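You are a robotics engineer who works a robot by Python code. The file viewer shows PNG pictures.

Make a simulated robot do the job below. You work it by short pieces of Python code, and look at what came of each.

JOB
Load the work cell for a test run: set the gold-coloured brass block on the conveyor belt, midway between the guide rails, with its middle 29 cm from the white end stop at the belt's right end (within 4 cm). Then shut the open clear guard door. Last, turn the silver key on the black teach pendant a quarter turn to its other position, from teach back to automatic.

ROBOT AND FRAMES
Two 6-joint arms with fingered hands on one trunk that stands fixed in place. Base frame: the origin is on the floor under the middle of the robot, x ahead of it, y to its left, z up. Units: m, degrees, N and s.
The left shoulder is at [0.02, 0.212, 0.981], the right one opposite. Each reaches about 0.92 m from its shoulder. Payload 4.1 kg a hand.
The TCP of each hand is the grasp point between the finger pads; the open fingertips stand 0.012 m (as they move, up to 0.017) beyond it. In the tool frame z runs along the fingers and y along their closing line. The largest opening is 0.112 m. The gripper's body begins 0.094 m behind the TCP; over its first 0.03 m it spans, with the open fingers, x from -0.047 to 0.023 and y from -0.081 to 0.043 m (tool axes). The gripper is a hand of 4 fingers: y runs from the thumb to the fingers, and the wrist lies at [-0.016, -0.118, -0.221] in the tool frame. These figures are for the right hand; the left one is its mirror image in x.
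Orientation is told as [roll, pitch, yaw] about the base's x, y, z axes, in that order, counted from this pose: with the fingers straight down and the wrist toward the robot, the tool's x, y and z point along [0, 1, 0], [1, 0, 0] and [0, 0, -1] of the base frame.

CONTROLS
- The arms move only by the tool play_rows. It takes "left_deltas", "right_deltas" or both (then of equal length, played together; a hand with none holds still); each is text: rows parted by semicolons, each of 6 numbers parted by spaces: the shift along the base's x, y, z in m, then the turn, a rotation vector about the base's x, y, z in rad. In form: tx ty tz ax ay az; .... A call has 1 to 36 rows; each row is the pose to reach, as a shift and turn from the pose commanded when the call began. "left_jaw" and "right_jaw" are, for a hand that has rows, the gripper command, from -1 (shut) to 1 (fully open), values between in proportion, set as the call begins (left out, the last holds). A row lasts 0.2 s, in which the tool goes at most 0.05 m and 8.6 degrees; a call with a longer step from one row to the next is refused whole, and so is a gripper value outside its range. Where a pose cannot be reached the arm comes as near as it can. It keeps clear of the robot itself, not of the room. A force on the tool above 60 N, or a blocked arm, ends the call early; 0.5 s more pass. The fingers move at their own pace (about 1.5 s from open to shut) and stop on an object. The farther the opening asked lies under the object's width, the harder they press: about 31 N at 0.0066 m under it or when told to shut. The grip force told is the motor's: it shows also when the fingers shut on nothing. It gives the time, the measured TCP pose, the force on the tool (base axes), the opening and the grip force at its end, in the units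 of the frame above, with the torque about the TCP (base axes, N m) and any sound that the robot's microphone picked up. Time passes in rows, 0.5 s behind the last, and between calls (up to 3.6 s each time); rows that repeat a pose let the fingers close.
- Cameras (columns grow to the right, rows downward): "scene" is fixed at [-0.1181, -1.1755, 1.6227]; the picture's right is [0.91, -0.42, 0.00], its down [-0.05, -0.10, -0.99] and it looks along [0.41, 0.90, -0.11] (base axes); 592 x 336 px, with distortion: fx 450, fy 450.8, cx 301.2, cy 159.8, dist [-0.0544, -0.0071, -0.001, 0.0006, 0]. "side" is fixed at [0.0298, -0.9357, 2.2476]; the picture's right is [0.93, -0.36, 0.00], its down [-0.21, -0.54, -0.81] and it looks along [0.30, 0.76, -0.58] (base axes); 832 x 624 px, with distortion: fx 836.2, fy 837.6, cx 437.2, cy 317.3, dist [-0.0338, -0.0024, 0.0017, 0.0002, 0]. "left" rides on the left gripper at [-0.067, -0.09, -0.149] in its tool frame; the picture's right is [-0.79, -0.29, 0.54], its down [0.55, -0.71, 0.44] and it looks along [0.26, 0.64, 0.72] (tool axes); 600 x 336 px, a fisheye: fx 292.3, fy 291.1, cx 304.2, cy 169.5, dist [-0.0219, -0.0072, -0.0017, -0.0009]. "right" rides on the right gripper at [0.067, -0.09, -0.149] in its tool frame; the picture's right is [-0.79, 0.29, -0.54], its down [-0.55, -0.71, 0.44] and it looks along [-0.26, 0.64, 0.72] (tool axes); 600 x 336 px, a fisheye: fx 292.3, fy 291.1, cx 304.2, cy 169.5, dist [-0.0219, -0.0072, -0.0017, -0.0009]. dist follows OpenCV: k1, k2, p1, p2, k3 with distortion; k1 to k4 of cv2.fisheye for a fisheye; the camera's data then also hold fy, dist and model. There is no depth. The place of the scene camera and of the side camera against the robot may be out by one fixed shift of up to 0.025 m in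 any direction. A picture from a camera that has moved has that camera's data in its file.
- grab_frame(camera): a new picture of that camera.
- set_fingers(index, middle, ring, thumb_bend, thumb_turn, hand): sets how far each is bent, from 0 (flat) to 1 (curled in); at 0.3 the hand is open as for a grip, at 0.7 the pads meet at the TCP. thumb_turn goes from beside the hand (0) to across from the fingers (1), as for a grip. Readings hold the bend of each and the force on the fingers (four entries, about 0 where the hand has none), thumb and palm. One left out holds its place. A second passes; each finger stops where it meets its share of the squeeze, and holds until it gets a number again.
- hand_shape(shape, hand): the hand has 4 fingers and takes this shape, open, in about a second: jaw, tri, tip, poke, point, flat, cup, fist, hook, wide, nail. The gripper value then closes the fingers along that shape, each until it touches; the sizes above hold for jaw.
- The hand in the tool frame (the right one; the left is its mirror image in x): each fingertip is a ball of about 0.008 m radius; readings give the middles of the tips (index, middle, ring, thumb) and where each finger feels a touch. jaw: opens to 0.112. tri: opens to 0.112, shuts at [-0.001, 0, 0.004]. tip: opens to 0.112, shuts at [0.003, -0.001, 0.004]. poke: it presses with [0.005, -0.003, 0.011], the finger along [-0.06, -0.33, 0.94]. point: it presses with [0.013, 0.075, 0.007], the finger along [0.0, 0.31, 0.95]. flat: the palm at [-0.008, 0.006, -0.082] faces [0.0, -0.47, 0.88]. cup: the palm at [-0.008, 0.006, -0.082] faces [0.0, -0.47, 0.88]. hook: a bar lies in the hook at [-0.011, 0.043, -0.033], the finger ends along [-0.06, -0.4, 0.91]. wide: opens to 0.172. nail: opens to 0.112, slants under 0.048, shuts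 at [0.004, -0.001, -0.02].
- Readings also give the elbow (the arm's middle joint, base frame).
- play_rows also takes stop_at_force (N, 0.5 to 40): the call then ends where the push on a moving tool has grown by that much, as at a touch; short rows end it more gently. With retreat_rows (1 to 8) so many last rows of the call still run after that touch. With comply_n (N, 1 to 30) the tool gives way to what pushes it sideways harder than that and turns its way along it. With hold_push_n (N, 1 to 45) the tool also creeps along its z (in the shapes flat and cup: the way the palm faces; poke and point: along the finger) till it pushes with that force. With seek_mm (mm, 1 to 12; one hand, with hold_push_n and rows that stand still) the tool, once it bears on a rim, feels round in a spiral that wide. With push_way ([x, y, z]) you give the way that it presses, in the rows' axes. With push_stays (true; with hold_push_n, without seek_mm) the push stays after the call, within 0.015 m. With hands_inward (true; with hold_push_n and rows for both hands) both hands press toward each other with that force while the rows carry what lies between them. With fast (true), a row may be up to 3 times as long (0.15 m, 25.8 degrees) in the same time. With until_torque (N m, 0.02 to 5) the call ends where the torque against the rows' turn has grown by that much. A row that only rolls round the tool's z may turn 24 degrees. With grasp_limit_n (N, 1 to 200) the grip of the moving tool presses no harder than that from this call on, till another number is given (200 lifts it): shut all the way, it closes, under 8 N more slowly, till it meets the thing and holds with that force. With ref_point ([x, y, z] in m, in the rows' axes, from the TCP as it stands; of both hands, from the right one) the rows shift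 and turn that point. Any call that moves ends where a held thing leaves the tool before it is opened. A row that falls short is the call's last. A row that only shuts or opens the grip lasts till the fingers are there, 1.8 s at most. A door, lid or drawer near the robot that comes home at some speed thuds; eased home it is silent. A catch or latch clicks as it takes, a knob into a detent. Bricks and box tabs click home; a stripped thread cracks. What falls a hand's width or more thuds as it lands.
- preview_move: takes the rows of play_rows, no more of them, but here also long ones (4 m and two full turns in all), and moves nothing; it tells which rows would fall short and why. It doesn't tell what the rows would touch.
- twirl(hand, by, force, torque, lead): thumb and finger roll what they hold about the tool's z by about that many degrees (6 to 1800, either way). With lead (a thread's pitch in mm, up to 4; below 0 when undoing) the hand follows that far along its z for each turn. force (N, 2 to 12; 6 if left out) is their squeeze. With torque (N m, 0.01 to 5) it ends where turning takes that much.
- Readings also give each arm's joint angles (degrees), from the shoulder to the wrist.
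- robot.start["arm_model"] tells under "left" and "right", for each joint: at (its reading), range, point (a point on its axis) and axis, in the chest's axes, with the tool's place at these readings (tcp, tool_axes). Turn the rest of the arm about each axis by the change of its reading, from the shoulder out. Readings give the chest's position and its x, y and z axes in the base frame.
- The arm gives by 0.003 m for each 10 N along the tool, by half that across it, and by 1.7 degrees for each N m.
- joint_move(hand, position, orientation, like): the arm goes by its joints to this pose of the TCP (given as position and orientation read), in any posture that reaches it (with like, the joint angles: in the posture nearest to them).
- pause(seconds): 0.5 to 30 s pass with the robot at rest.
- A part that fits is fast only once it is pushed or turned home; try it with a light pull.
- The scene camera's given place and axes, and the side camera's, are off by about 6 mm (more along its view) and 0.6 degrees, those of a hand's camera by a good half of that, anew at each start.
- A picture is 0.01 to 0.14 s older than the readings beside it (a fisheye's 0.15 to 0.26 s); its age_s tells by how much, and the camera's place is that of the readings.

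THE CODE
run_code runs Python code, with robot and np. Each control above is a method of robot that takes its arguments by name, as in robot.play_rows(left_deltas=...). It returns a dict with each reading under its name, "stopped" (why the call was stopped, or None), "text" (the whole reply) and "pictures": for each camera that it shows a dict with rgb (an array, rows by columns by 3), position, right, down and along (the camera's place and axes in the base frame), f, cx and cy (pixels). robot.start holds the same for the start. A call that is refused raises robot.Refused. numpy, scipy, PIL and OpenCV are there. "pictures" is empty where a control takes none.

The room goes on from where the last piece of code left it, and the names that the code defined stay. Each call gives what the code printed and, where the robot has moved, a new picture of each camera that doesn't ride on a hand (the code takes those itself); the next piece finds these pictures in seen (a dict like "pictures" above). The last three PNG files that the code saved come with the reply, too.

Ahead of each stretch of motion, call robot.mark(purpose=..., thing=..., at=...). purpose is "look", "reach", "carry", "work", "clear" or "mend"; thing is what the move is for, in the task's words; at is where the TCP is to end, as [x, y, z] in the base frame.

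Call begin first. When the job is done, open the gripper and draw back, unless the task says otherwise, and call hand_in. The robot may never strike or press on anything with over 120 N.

Request:
begin()

```text
The code runs in /workdir/runs/start0.
time_s: 0.0
left_position: [0.3948, 0.2115, 1.1828]
left_orientation: [0.0, 0.0, 0.0]
left_force: [-1.3, 0.6, -0.2]
left_wrist_torque: [0.04, -0.03, -0.03]
left_opening: 0.1116
left_gripper_force: 0.0
left_shape: jaw
left_bend: [0.3, 0.3, 0.3, 0.3, 0.97]
left_finger forces: [0.1, 0.0, 0.1, 0.1, 0.1, 0.0]
left_fingertips: [[-0.0114, 0.063, 0.0035], [0.0103, 0.0645, 0.004], [0.0347, 0.0637, -0.0003], [-0.0001, -0.0637, 0.0015]]
left_joint angles: [-36.4, -6.6, 0.0, 106.0, -40.0, 63.9, 42.4]
left_elbow: [0.0119, 0.3446, 1.3305]
right_position: [0.3953, -0.2112, 1.1824]
right_orientation: [0.0, 0.0, 0.1]
right_force: [0.8, -0.3, -0.4]
right_wrist_torque: [0.03, -0.02, 0.02]
right_opening: 0.1113
right_gripper_force: 0.0
right_shape: jaw
right_bend: [0.3, 0.3, 0.3, 0.3, 0.97]
right_finger forces: [0.0, 0.0, 0.1, 0.0, 0.0, 0.1]
right_fingertips: [[0.0127, 0.0642, 0.0038], [-0.0104, 0.0634, 0.0039], [-0.0335, 0.0641, 0.0], [0.0004, -0.0635, 0.0018]]
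right_joint angles: [-36.4, -6.5, 0.0, 105.9, -39.9, 63.8, 42.3]
right_elbow: [0.0143, -0.3457, 1.3307]
chest position: [0.0003, 0.0005, 0.9807]
chest axes: [[1.0, 0.0, 0.0], [0.0, 1.0, 0.0], [0.0, 0.0, 1.0]]
at 0 s; pictures: scene, side
```

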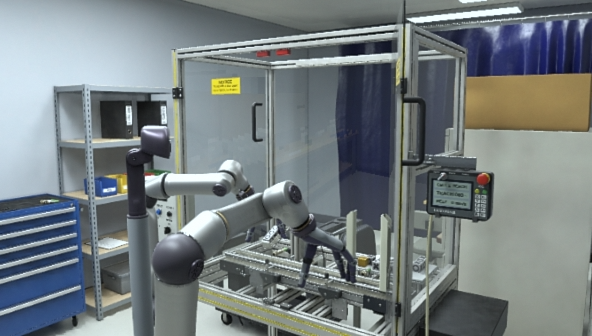

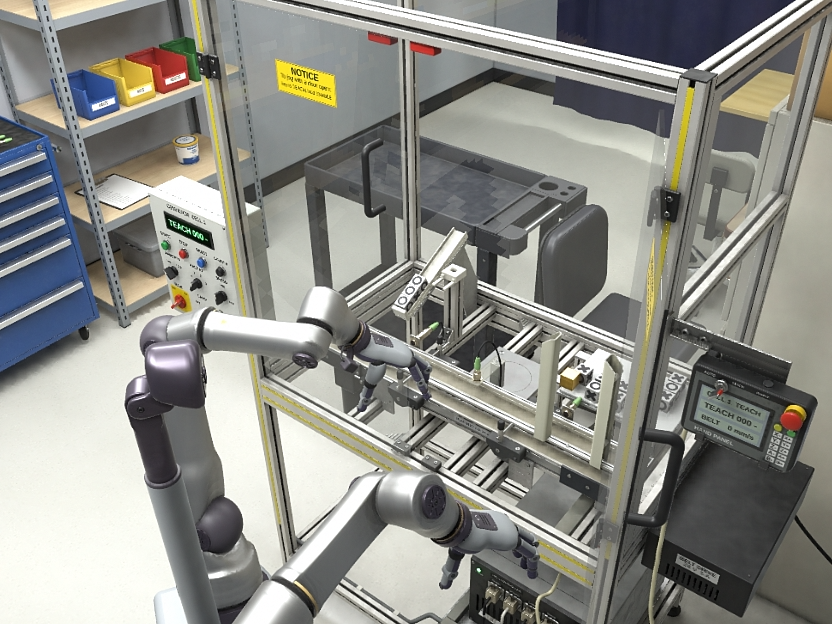

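```python
import numpy as np, cv2, json
from PIL import Image
print(robot.start.keys())
for k,v in robot.start['pictures'].items():
    print(k,{a:b for a,b in v.items() if a!='rgb'})
print(robot.start['arm_model'])
P={}
for c in ['scene','side','left','right']:
    r=robot.grab_frame(camera=c)
    P[c]=r['pictures'][c]
    print(c,{a:b for a,b in P[c].items() if a!='rgb'})
def save(img,name,s=1,box=None):
    if box is not None:
        img=img[box[1]:box[3],box[0]:box[2]]
    img=cv2.resize(img,None,fx=s,fy=s,interpolation=cv2.INTER_CUBIC)
    Image.fromarray(img).save(name)
save(P['scene']['rgb'],'scene.png',2.5)
save(P['left']['rgb'],'left.png',2)
save(P['right']['rgb'],'right.png',2)
```

```text
dict_keys(['stopped', 'text', 'time_s', 'left_position', 'left_orientation', 'left_force', 'left_wrist_torque', 'left_opening', 'left_gripper_force', 'left_shape', 'left_bend', 'left_finger forces', 'left_fingertips', 'left_joint angles', 'left_elbow', 'right_position', 'right_orientation', 'right_force', 'right_wrist_torque', 'right_opening', 'right_gripper_force', 'right_shape', 'right_bend', 'right_finger forces', 'right_fingertips', 'right_joint angles', 'right_elbow', 'chest position', 'chest axes', 'pictures', 'arm_model'])
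scene {'position': array([-0.1181, -1.1755,  1.6227]), 'right': array([ 0.9086, -0.4176,  0.    ]), 'down': array([-0.0472, -0.1027, -0.9936]), 'along': array([ 0.4149,  0.9028, -0.113 ]), 'f': 450.0, 'cx': 301.2, 'cy': 159.8, 'fy': 450.8, 'dist': array([-0.0544, -0.0071, -0.001 ,  0.0006,  0.    ]), 'model': 'radial', 'age_s': 0.05}
right {'position': array([ 0.3054, -0.1457,  1.3331]), 'right': array([ 0.2882, -0.793 ,  0.5366]), 'down': array([-0.7105, -0.5528, -0.4354]), 'along': array([ 0.642 , -0.2558, -0.7228]), 'f': 292.3, 'cx': 304.2, 'cy': 169.5, 'fy': 291.1, 'dist': array([-0.0219, -0.0072, -0.0017, -0.0009]), 'model': 'fisheye', 'age_s': 0.206}
left {'position': array([0.3048, 0.1449, 1.3313]), 'right': array([-0.2865, -0.7936, -0.5369]), 'down': array([-0.7114,  0.5515, -0.4356]), 'along': array([ 0.6418,  0.2572, -0.7225]), 'f': 292.3, 'cx': 304.2, 'cy': 169.5, 'fy': 291.1, 'dist': array([-0.0219, -0.0072, -0.0017, -0.0009]), 'model': 'fisheye', 'age_s': 0.235}
side {'position': array([ 0.0298, -0.9357,  2.2476]), 'right': array([ 0.9315, -0.3636,  0.    ]), 'down': array([-0.2109, -0.5403, -0.8146]), 'along': array([ 0.2962,  0.7588, -0.58  ]), 'f': 836.2, 'cx': 437.2, 'cy': 317.3, 'fy': 837.6, 'dist': array([-0.0338, -0.0024,  0.0017,  0.0002,  0.    ]), 'model': 'radial', 'age_s': 0.029}
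{'left': {'at': [-36.41, -6.56, 0.0, 105.95, -39.98, 63.91, 42.42], 'range': [[-129.0, 129.0], [-84.0, 118.0], [0.0, 0.0], [2.0, 147.0], [-164.0, 164.0], [-115.0, 115.0], [-172.0, 172.0]], 'point': [[0.02, 0.1566, -0.1514], [0.02, 0.2119, 0.0], [0.0097, 0.2571, 0.1016], [0.0148, 0.3437, 0.35], [0.0909, 0.2983, 0.3891], [0.2763, 0.2287, 0.4235], [0.3184, 0.2287, 0.3676]], 'axis': [[0.0, 0.3429, 0.9394], [0.5936, 0.756, -0.276], [0.0, 0.0, 0.0], [0.5936, 0.756, -0.276], [-0.794, 0.606, -0.0475], [0.5392, 0.7382, 0.4053], [-0.6013, 0.0006, 0.799]], 'slides': [False, False, False, False, False, False, False], 'tcp': [0.3943, 0.2121, 0.2021], 'tool_axes': [[0.0003, 1.0, -0.0005], [1.0, -0.0003, -0.0006], [-0.0006, -0.0005, -1.0]]}, 'right': {'at': [-36.36, -6.53, 0.0, 105.87, -39.87, 63.85, 42.29], 'range': [[-129.0, 129.0], [-84.0, 118.0], [0.0, 0.0], [2.0, 147.0], [-164.0, 164.0], [-115.0, 115.0], [-172.0, 172.0]], 'point': [[0.02, -0.1566, -0.1514], [0.02, -0.2119, 0.0], [0.0098, -0.257, 0.1016], [0.015, -0.3436, 0.35], [0.0911, -0.2983, 0.3892], [0.2766, -0.229, 0.4237], [0.3186, -0.2288, 0.3677]], 'axis': [[0.0, 0.3429, -0.9394], [-0.5929, 0.7564, 0.2761], [0.0, 0.0, 0.0], [-0.5929, 0.7564, 0.2761], [0.7946, 0.6052, 0.0482], [-0.5388, 0.7396, -0.4034], [0.6014, 0.0024, -0.799]], 'slides': [False, False, False, False, False, False, False], 'tcp': [0.3946, -0.2119, 0.2023], 'tool_axes': [[-0.0017, 1.0, 0.0017], [1.0, 0.0017, -0.0005], [-0.0005, 0.0017, -1.0]]}}
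scene {'position': array([-0.1181, -1.1755,  1.6227]), 'right': array([ 0.9086, -0.4176,  0.    ]), 'down': array([-0.0472, -0.1027, -0.9936]), 'along': array([ 0.4149,  0.9028, -0.113 ]), 'f': 450.0, 'cx': 301.2, 'cy': 159.8, 'fy': 450.8, 'dist': array([-0.0544, -0.0071, -0.001 ,  0.0006,  0.    ]), 'model': 'radial', 'age_s': 0.05}
side {'position': array([ 0.0298, -0.9357,  2.2476]), 'right': array([ 0.9315, -0.3636,  0.    ]), 'down': array([-0.2109, -0.5403, -0.8146]), 'along': array([ 0.2962,  0.7588, -0.58  ]), 'f': 836.2, 'cx': 437.2, 'cy': 317.3, 'fy': 837.6, 'dist': array([-0.0338, -0.0024,  0.0017,  0.0002,  0.    ]), 'model': 'radial', 'age_s': 0.029}
left {'position': array([0.3048, 0.1449, 1.3313]), 'right': array([-0.2865, -0.7936, -0.5369]), 'down': array([-0.7114,  0.5515, -0.4356]), 'along': array([ 0.6418,  0.2572, -0.7225]), 'f': 292.3, 'cx': 304.2, 'cy': 169.5, 'fy': 291.1, 'dist': array([-0.0219, -0.0072, -0.0017, -0.0009]), 'model': 'fisheye', 'age_s': 0.235}
right {'position': array([ 0.3054, -0.1457,  1.3331]), 'right': array([ 0.2882, -0.793 ,  0.5366]), 'down': array([-0.7105, -0.5528, -0.4354]), 'along': array([ 0.642 , -0.2558, -0.7228]), 'f': 292.3, 'cx': 304.2, 'cy': 169.5, 'fy': 291.1, 'dist': array([-0.0219, -0.0072, -0.0017, -0.0009]), 'model': 'fisheye', 'age_s': 0.206}
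at 0 s; pictures: scene.png, left.png, right.png
```

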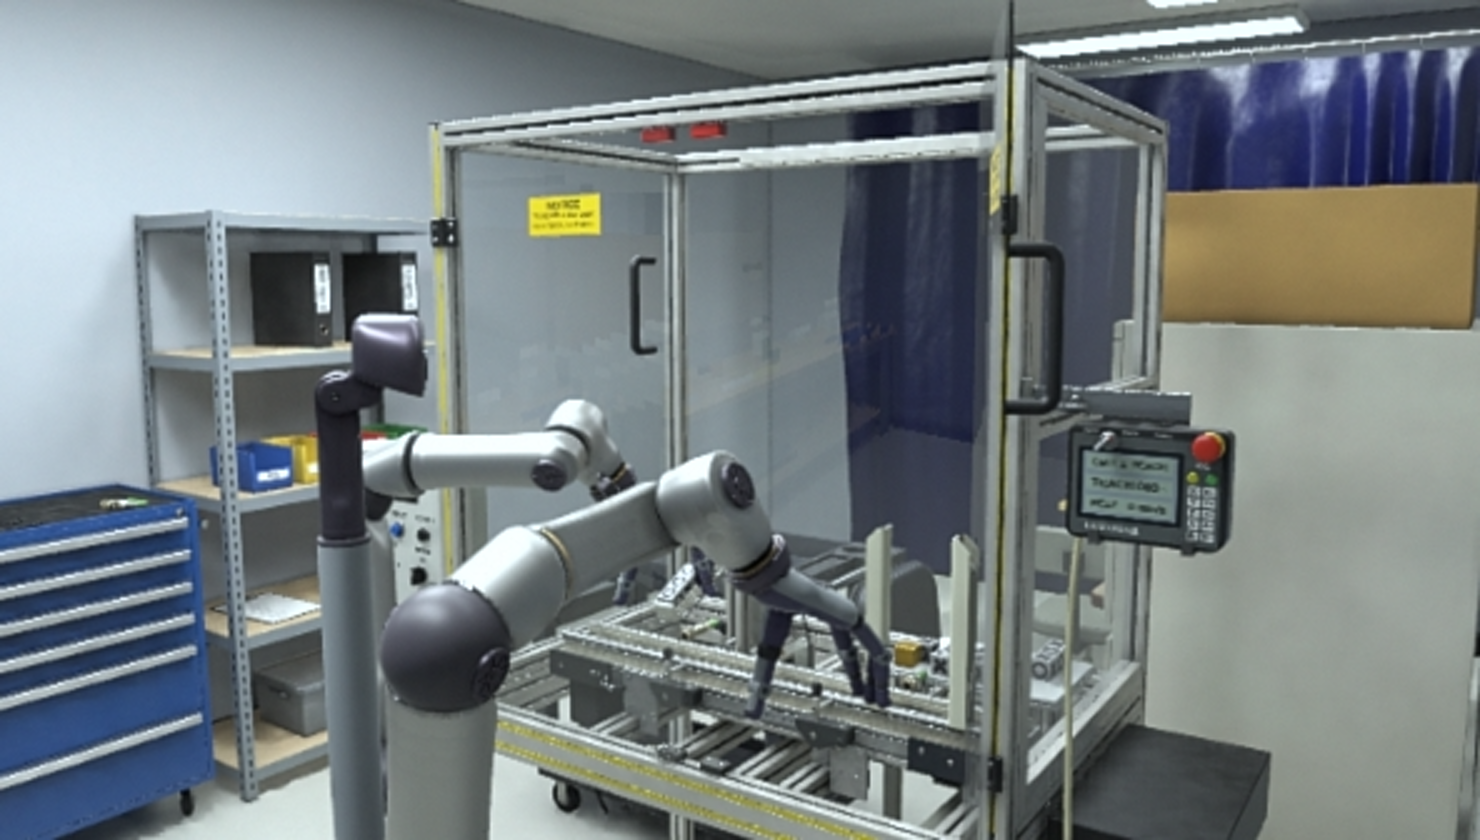

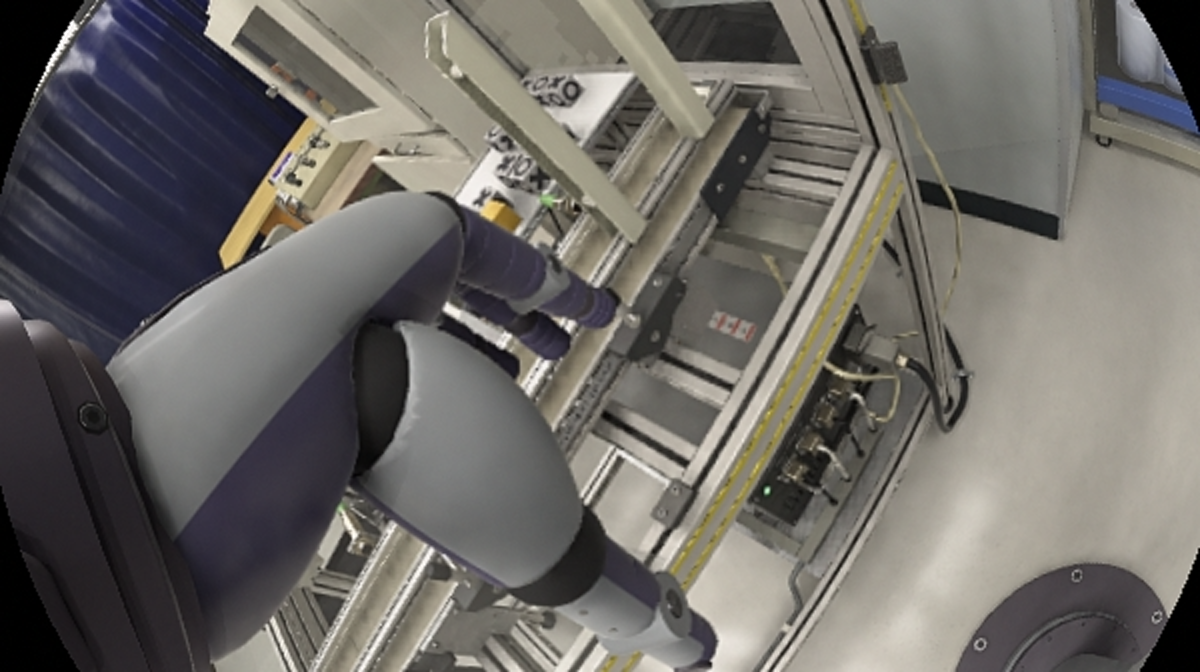

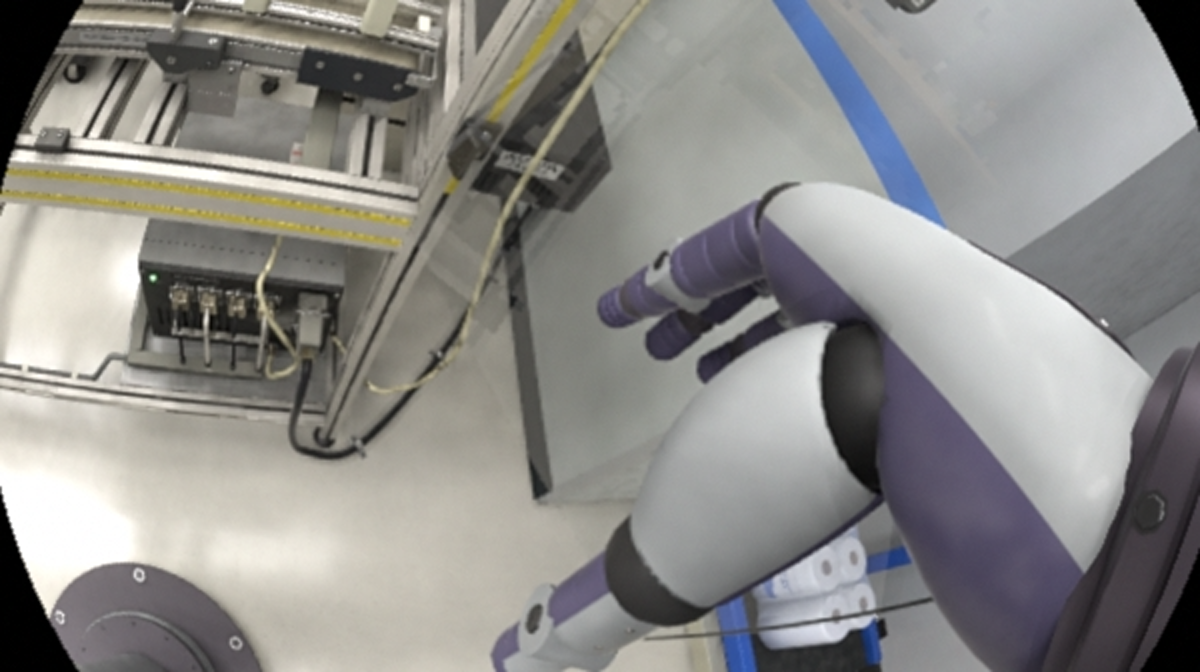

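```python
def savegrid(img,name,box,s,step=20):
    x0,y0,x1,y1=box
    im=cv2.resize(img[y0:y1,x0:x1],None,fx=s,fy=s,interpolation=cv2.INTER_CUBIC).copy()
    for x in range((x0//step+1)*step,x1,step):
        X=int((x-x0+0.5)*s)
        cv2.line(im,(X,0),(X,8),(255,0,0),1); cv2.putText(im,str(x),(X-12,20),0,0.4,(255,0,0),1)
        cv2.line(im,(X,im.shape[0]-8),(X,im.shape[0]),(255,0,0),1)
    for y in range((y0//step+1)*step,y1,step):
        Y=int((y-y0+0.5)*s)
        cv2.line(im,(0,Y),(8,Y),(255,0,0),1); cv2.putText(im,str(y),(10,Y+4),0,0.4,(255,0,0),1)
        cv2.line(im,(im.shape[1]-8,Y),(im.shape[1],Y),(255,0,0),1)
    Image.fromarray(im).save(name)
def avg(c,n=8):
    ims=[];
    for i in range(n):
        p=robot.grab_frame(camera=c)['pictures'][c]; ims.append(p['rgb'].astype(float))
    p=dict(p); p['rgb']=np.clip(np.mean(ims,0),0,255).astype(np.uint8); return p
P0={c:avg(c,6) for c in ['scene','side','left','right']}
savegrid(P0['side']['rgb'],'a.png',(440,300,680,520),5)
savegrid(P0['side']['rgb'],'b.png',(620,300,832,540),5)
savegrid(P0['scene']['rgb'],'c.png',(300,190,460,336),7)
```

```text
at 0 s; pictures: a.png, b.png, c.png
```

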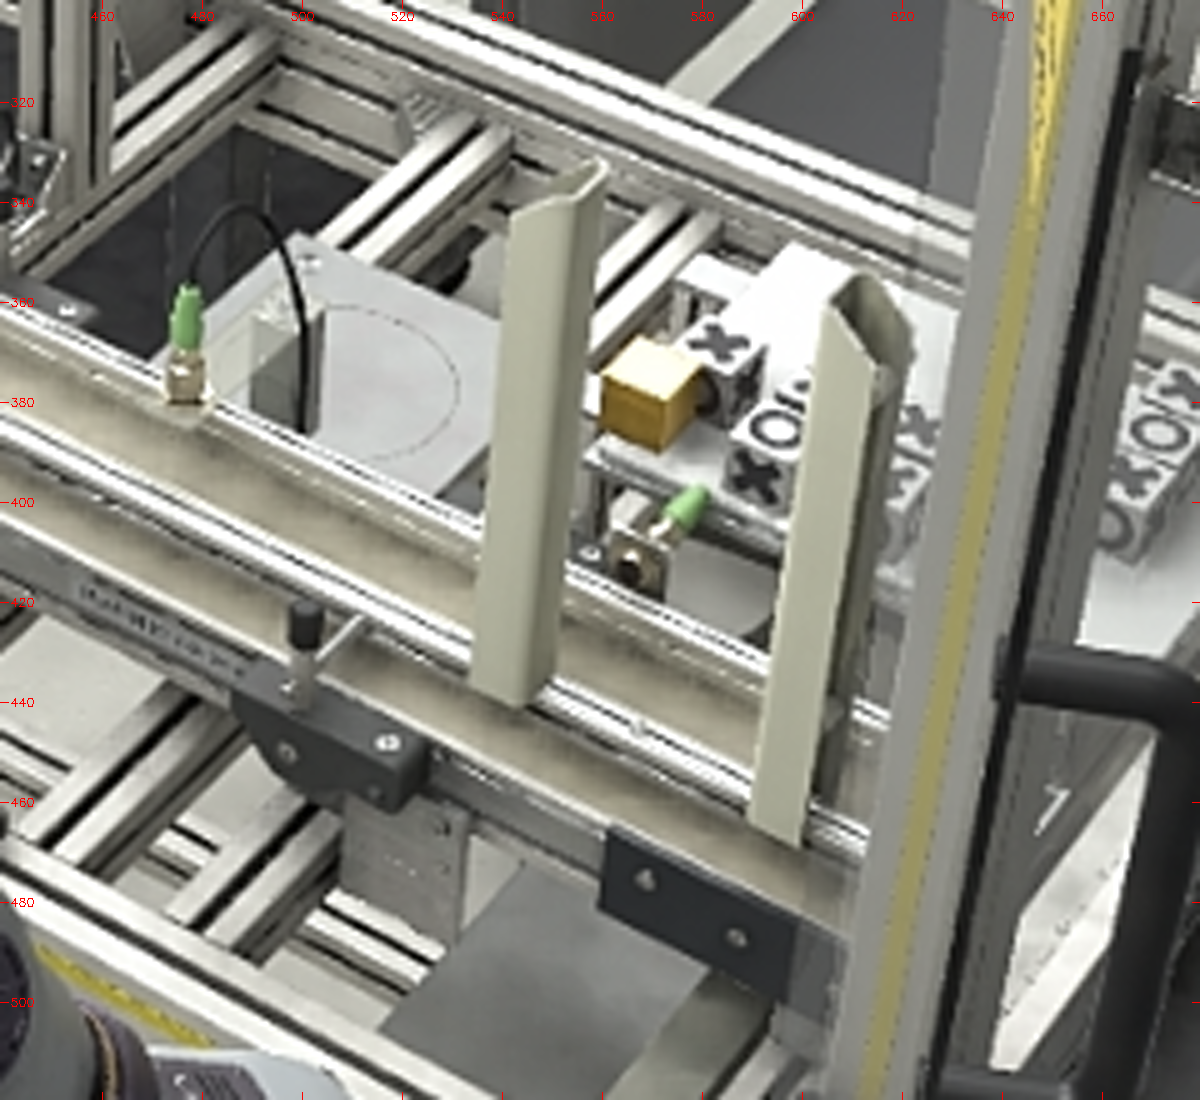

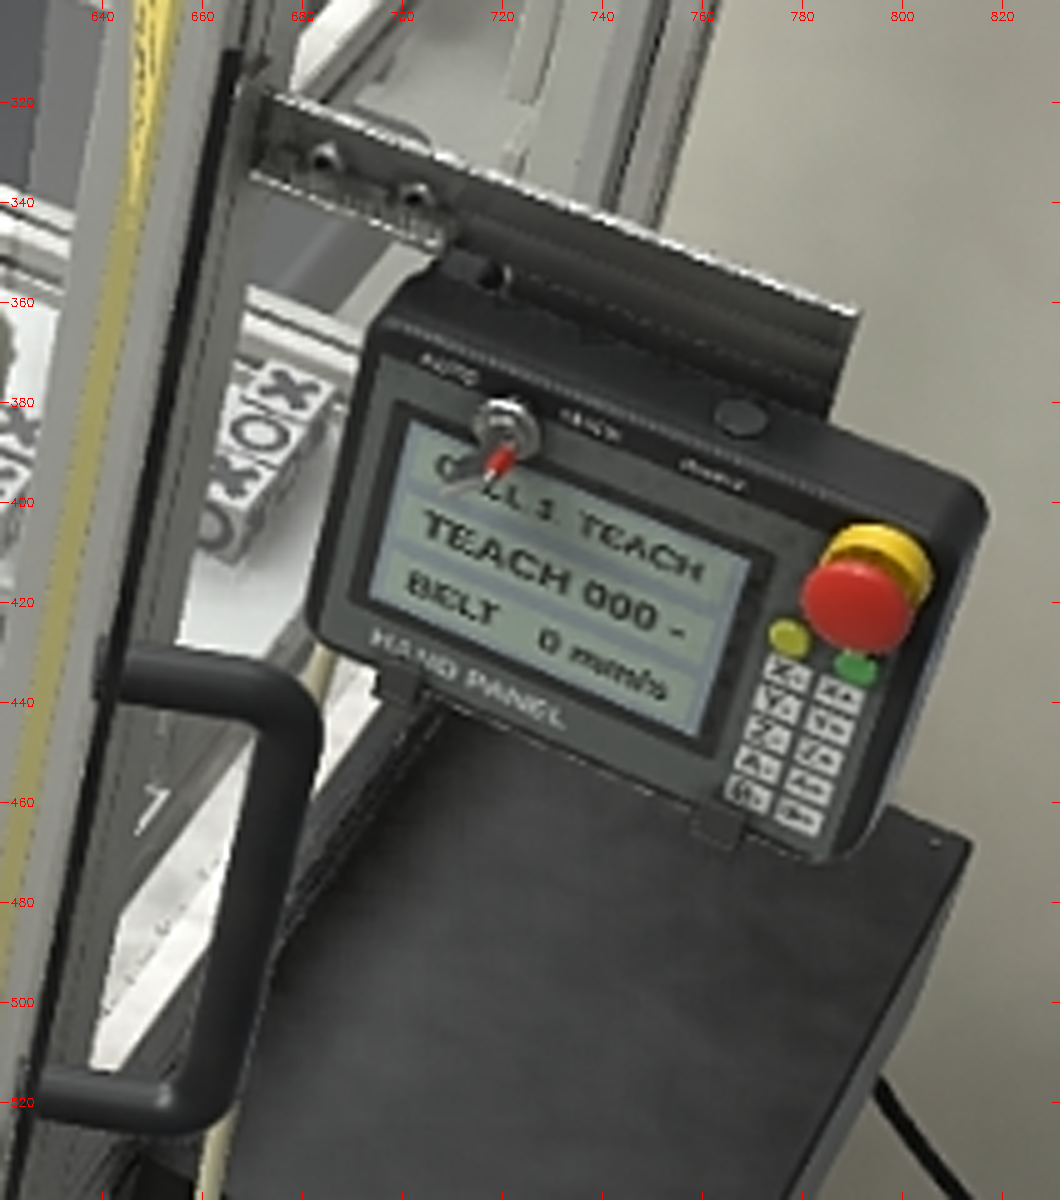

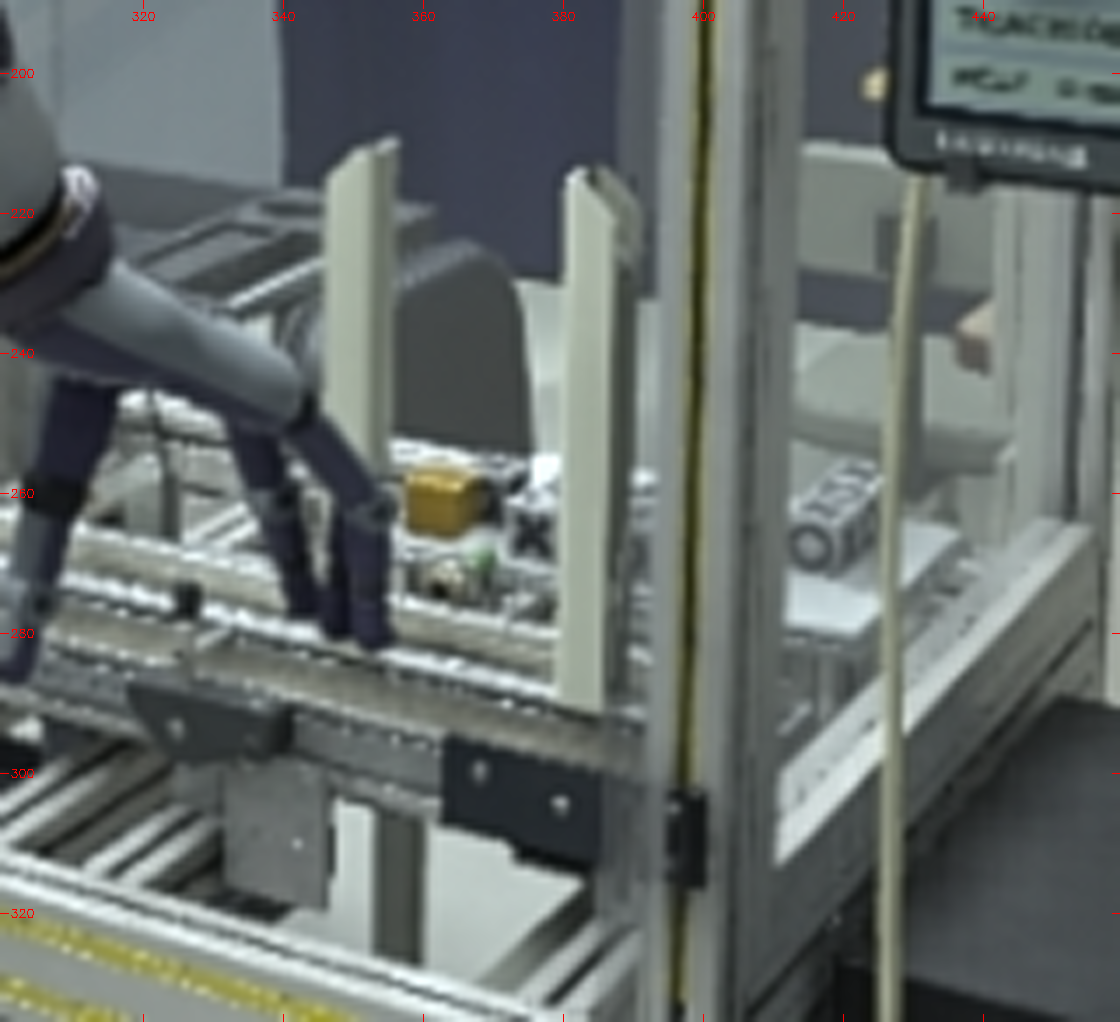

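```python
savegrid(P0['left']['rgb'],'a.png',(190,0,470,200),5)
savegrid(P0['right']['rgb'],'b.png',(0,0,330,150),4)
savegrid(P0['side']['rgb'],'c.png',(240,200,560,500),4)
```

```text
at 0 s; pictures: a.png, b.png, c.png
```

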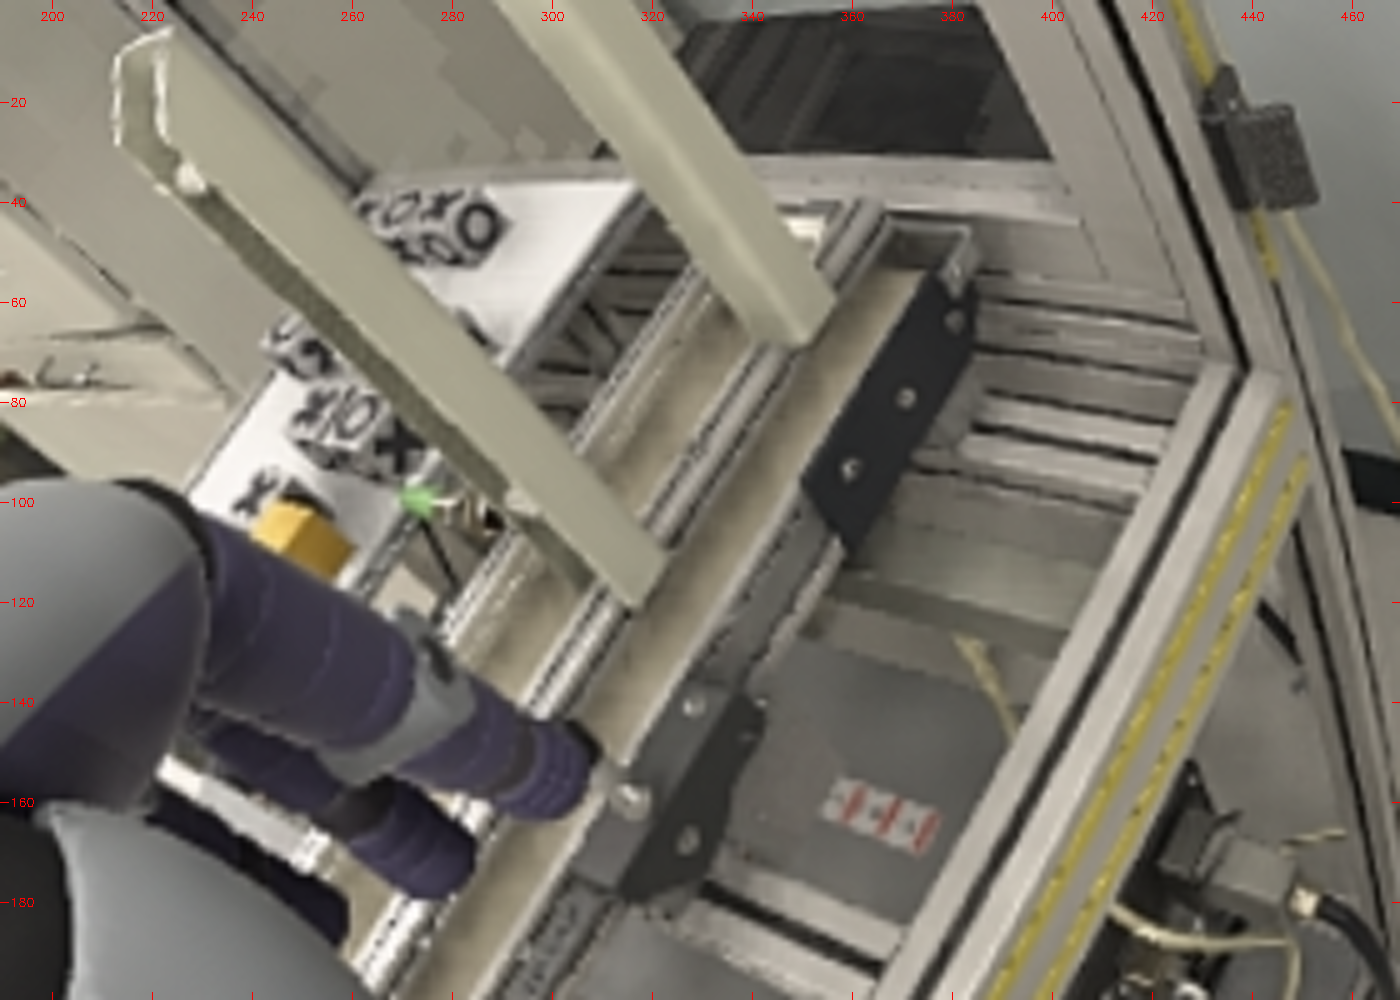

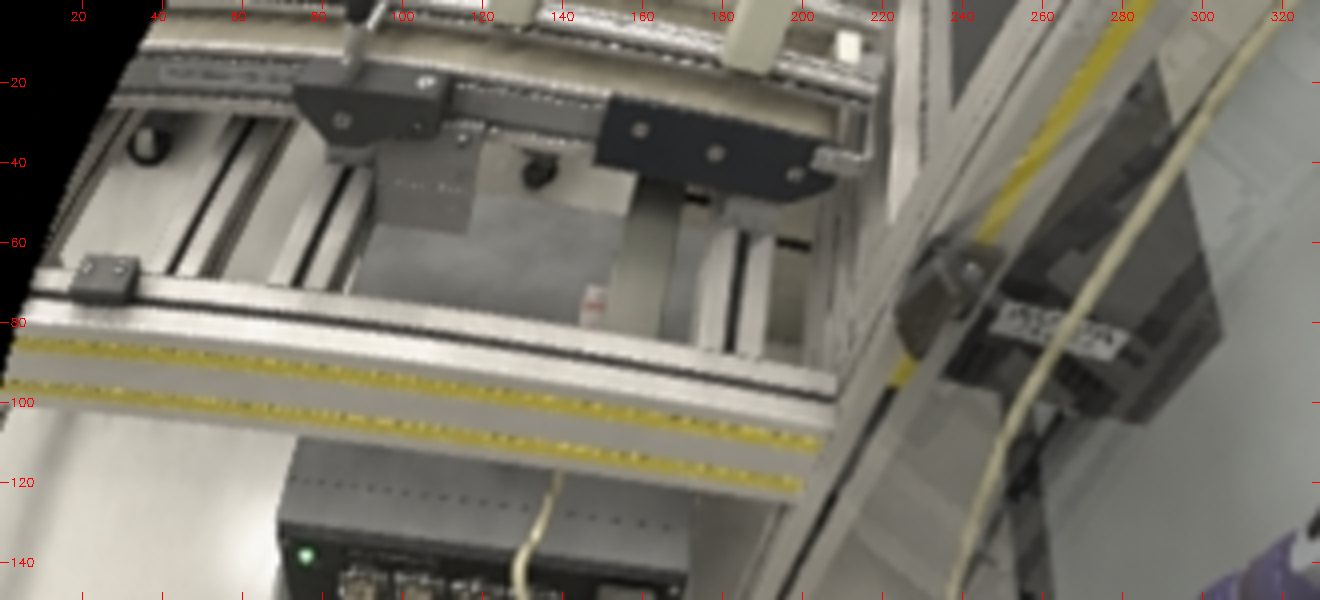

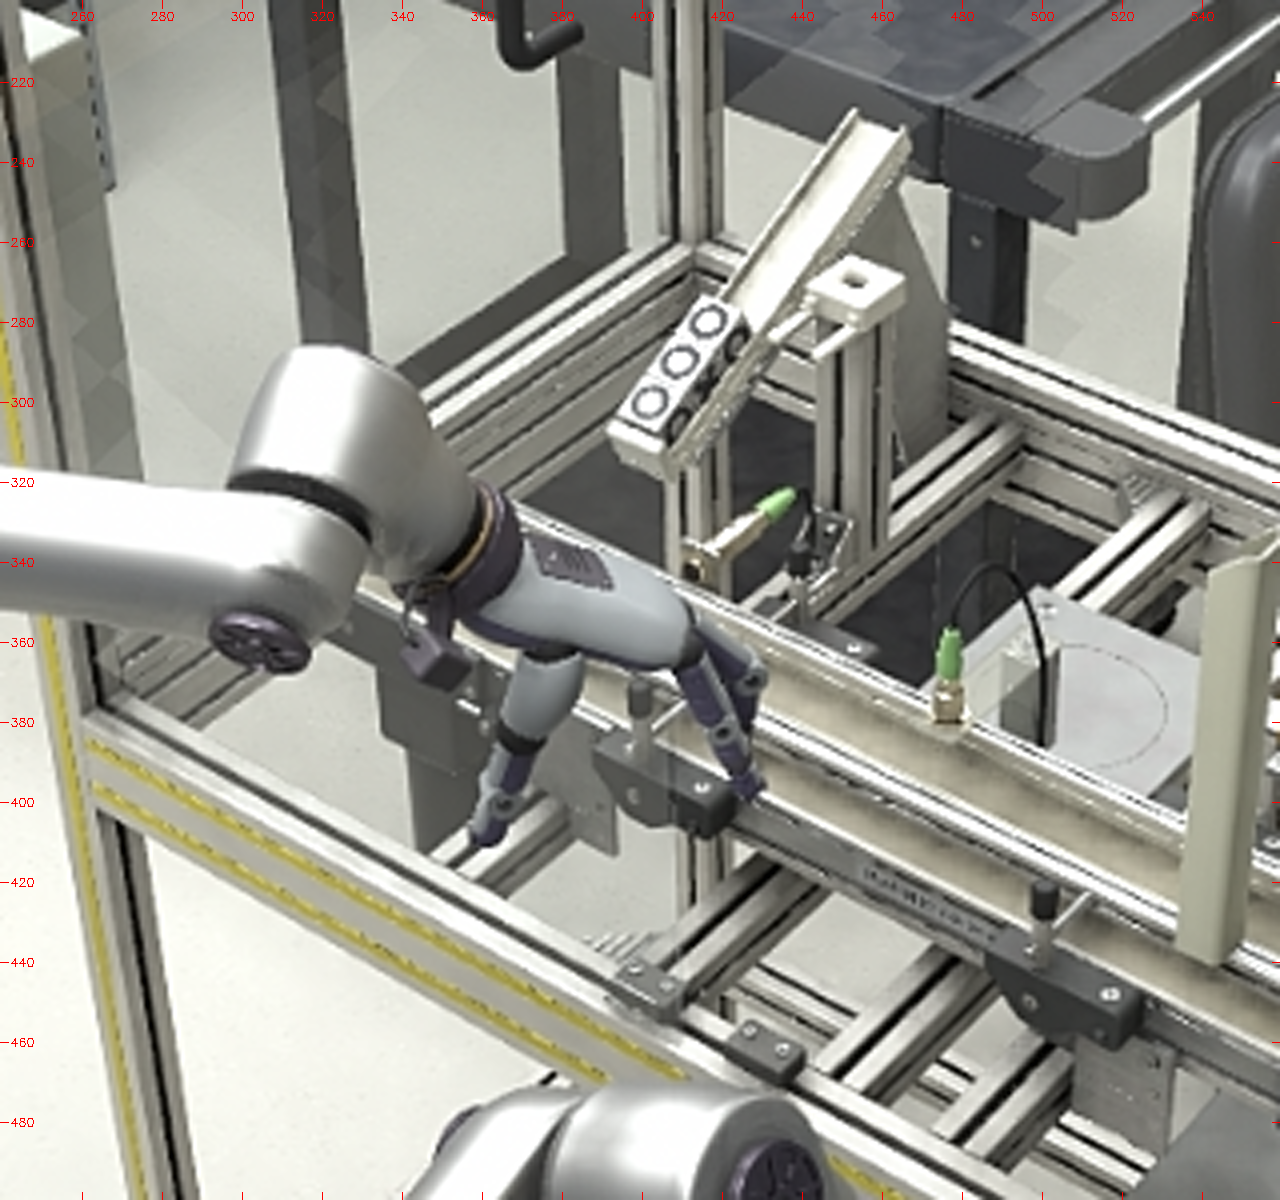

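```python
from scipy.optimize import least_squares
from scipy.spatial.transform import Rotation as Rot
np.set_printoptions(precision=4,suppress=True,linewidth=160)
def Kof(c): return np.array([[c['f'],0,c['cx']],[0,c['fy'],c['cy']],[0,0,1.]])
def Rof(c):
    M=np.array([c['right'],c['down'],c['along']],float)
    U,S,Vt=np.linalg.svd(M); return U@Vt
def proj(c,X):
    X=np.atleast_2d(np.array(X,float)); Xc=(X-c['position'])@Rof(c).T
    d=np.array(c['dist'],float)
    if c['model']=='fisheye':
        r=np.hypot(Xc[:,0],Xc[:,1]); th=np.arctan2(r,Xc[:,2])
        td=th*(1+d[0]*th**2+d[1]*th**4+d[2]*th**6+d[3]*th**8)
        x=Xc[:,0]/np.maximum(r,1e-9)*td; y=Xc[:,1]/np.maximum(r,1e-9)*td
    else:
        x=Xc[:,0]/Xc[:,2]; y=Xc[:,1]/Xc[:,2]; r2=x*x+y*y
        k=1+d[0]*r2+d[1]*r2**2+d[4]*r2**3
        x,y=x*k+2*d[2]*x*y+d[3]*(r2+2*x*x), y*k+d[2]*(r2+2*y*y)+2*d[3]*x*y
    return np.stack([c['f']*x+c['cx'],c['fy']*y+c['cy']],1)
def ray(c,uv):
    d=np.array(c['dist'],float)
    if c['model']=='fisheye':
        x=(uv[0]-c['cx'])/c['f']; y=(uv[1]-c['cy'])/c['fy']; td=np.hypot(x,y); th=td
        for i in range(30): th=td/(1+d[0]*th**2+d[1]*th**4+d[2]*th**6+d[3]*th**8)
        v=np.array([x/td*np.sin(th),y/td*np.sin(th),np.cos(th)])
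    else:
        p=cv2.undistortPoints(np.array([[uv]],float),Kof(c),d)[0,0]; v=np.array([p[0],p[1],1]); v/=np.linalg.norm(v)
    return Rof(c).T@v
def tri(obs):
    A=np.zeros((3,3));b=np.zeros(3)
    for c,uv in obs:
        d=ray(c,uv); M=np.eye(3)-np.outer(d,d); A+=M; b+=M@c['position']
    X=np.linalg.solve(A,b)
    r=least_squares(lambda X:np.concatenate([proj(c,X)[0]-uv for c,uv in obs]),X)
    return r.x,r.fun
def onplane(c,uv,ax,val):
    d=ray(c,uv); t=(val-c['position'][ax])/d[ax]; return c['position']+t*d
def px(box,s,X,Y): return (box[0]+X/s-0.5, box[1]+Y/s-0.5)
sA=lambda X,Y:px((440,300),5,X,Y); sB=lambda X,Y:px((620,300),5,X,Y); sC=lambda X,Y:px((240,200),4,X,Y)
cA=lambda X,Y:px((300,190),7,X,Y); c0=lambda X,Y:px((0,0),2.5,X,Y)
lA=lambda X,Y:px((190,0),5,X,Y); rA=lambda X,Y:px((0,0),4,X,Y)
F={
'bolt1':dict(side=sA(646,879),scene=cA(481,770),left=lA(851,468),right=rA(641,130)),
'bolt2':dict(side=sA(737,937),scene=cA(561,804),left=lA(906,398),right=rA(716,153)),
'bolt3':dict(left=lA(955,320),right=rA(795,175)),
'brk_bolt':dict(side=sA(287,751),scene=cA(177,728),left=lA(688,841),right=rA(342,121)),
'brk_top':dict(side=sA(387,742),left=lA(694,706),right=rA(426,82)),
'plate_tl':dict(side=sA(606,824),scene=cA(443,737),left=lA(802,482),right=rA(609,96)),
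'plate_bl':dict(side=sA(598,906),scene=cA(443,822),left=lA(848,553),right=rA(595,165)),
'block':dict(side=sA(652,394),scene=cA(446,501),left=lA(300,543)),
'green':dict(side=sA(686,508),scene=cA(482,563),left=lA(419,499)),
'stop':dict(left=lA(806,230),right=rA(849,46)),
'post1_bot':dict(side=sA(520,708),left=lA(668,558)),
'post2_bot':dict(side=sA(800,847),scene=cA(601,712),left=lA(836,299),right=rA(767,73)),
'post2_botL':dict(side=sA(748,820),scene=cA(556,702),left=lA(808,345),right=rA(724,67)),
'post1_top':dict(side=sA(515,211),scene=cA(328,177),left=lA(171,30)),
'post2_top':dict(side=sA(828,300),scene=cA(570,177)),
'key':dict(side=sB(507,428),scene=c0(1109,438)),
'estop':dict(side=sB(857,606),scene=c0(1208,447)),
'catch':dict(side=sC(765,1040),right=rA(104,267),scene=c0(717,760)),
'h_top':dict(side=sB(108,672),scene=c0(1010,249)),
'h_bot':dict(side=sB(30,1090),scene=c0(1008,407)),
}
for k,o in F.items():
    X,r=tri([(P0[c],np.array(uv)) for c,uv in o.items()]); print(k,X,np.round(r,1))
for c in ['side','scene']:
  for h in ['left','right']:
    R0=np.array([[0,1,0],[1,0,0],[0,0,-1.]]).T
    tips=np.array(robot.start[h+'_position'])+np.array(robot.start[h+'_fingertips'])@R0.T
    print(c,h,proj(P0[c],tips).round(1).tolist())
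```

```text
bolt1 [0.7382 0.1201 0.9437] [-1.1  4.1 -0.9  0.3 -2.6 -1.4  0.  -1.4]
bolt2 [0.7623 0.0832 0.9367] [-1.   3.8 -0.9  0.1 -2.7 -1.4 -0.  -1.1]
bolt3 [0.7821 0.0411 0.9335] [-0.3 -0.4 -0.2  0.4]
brk_bolt [0.6293 0.2461 0.9409] [-1.   4.5 -0.7 -0.6 -2.4 -1.  -0.1 -1.1]
brk_top [0.6624 0.2174 0.9617] [-1.1  4.2 -2.4 -1.2 -0.5 -1.1]
plate_tl [0.7286 0.14   0.9597] [-0.9  4.6 -0.6 -0.8 -2.6 -0.8  0.1 -1.2]
plate_bl [0.7303 0.1401 0.9116] [-0.6  3.8 -0.5 -0.4 -1.9 -0.9 -0.5 -1.6]
block [0.8571 0.3386 1.0015] [ 0.   4.8 -0.2  0.  -4.7 -1.1]
green [0.8437 0.2803 0.9863] [-0.2  4.  -0.4 -0.2 -3.7 -1.1]
stop [0.8418 0.0673 0.9783] [-1.2 -1.7 -1.1  1.8]
post1_bot [0.7137 0.1968 0.983 ] [-1.4  4.  -3.3 -1.6]
post2_bot [0.7869 0.0833 0.9804] [-1.   3.9 -0.5  0.2 -2.9 -1.4 -0.  -1. ]
post2_botL [0.7745 0.1045 0.979 ] [-1.   4.5 -0.4  0.5 -2.9 -1.6 -0.3 -1.6]
post1_top [0.6944 0.1965 1.2506] [ 0.8  6.5  0.8 -2.  -3.9 -0.3]
post2_top [0.7896 0.1226 1.2496] [-0.  -0.   0.1 -0. ]
key [ 0.7796 -0.1926  1.4355] [ 0.1  0.  -0.3  0. ]
estop [ 0.8241 -0.2961  1.4365] [ 0.3  0.1 -0.6  0. ]
catch [0.5086 0.3301 0.8843] [ 0.1  1.9 -0.8 -2.2 -0.6  0.8]
h_top [ 0.4615 -0.4167  1.6422] [ 0.2  0.  -0.4  0. ]
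h_bot [ 0.4633 -0.4159  1.5113] [ 0.3  0.  -0.6  0. ]
side left [[429.8, 403.9], [426.5, 397.0], [421.7, 387.8], [364.9, 415.6]]
side right [[521.6, 561.7], [527.7, 573.2], [535.0, 583.1], [449.0, 592.2]]
scene left [[286.2, 239.7], [284.2, 238.2], [281.3, 235.2], [249.7, 242.8]]
scene right [[345.9, 279.8], [350.1, 283.0], [355.1, 284.6], [303.6, 288.9]]
at 0 s; pictures: none, as the robot has not moved
```

```python
savegrid(P0['side']['rgb'],'a.png',(340,340,450,430),10,10)
savegrid(P0['side']['rgb'],'b.png',(420,500,560,610),8,10)
savegrid(P0['scene']['rgb'],'c.png',(230,205,370,300),9,10)
```

```text
at 0 s; pictures: a.png, b.png, c.png
```

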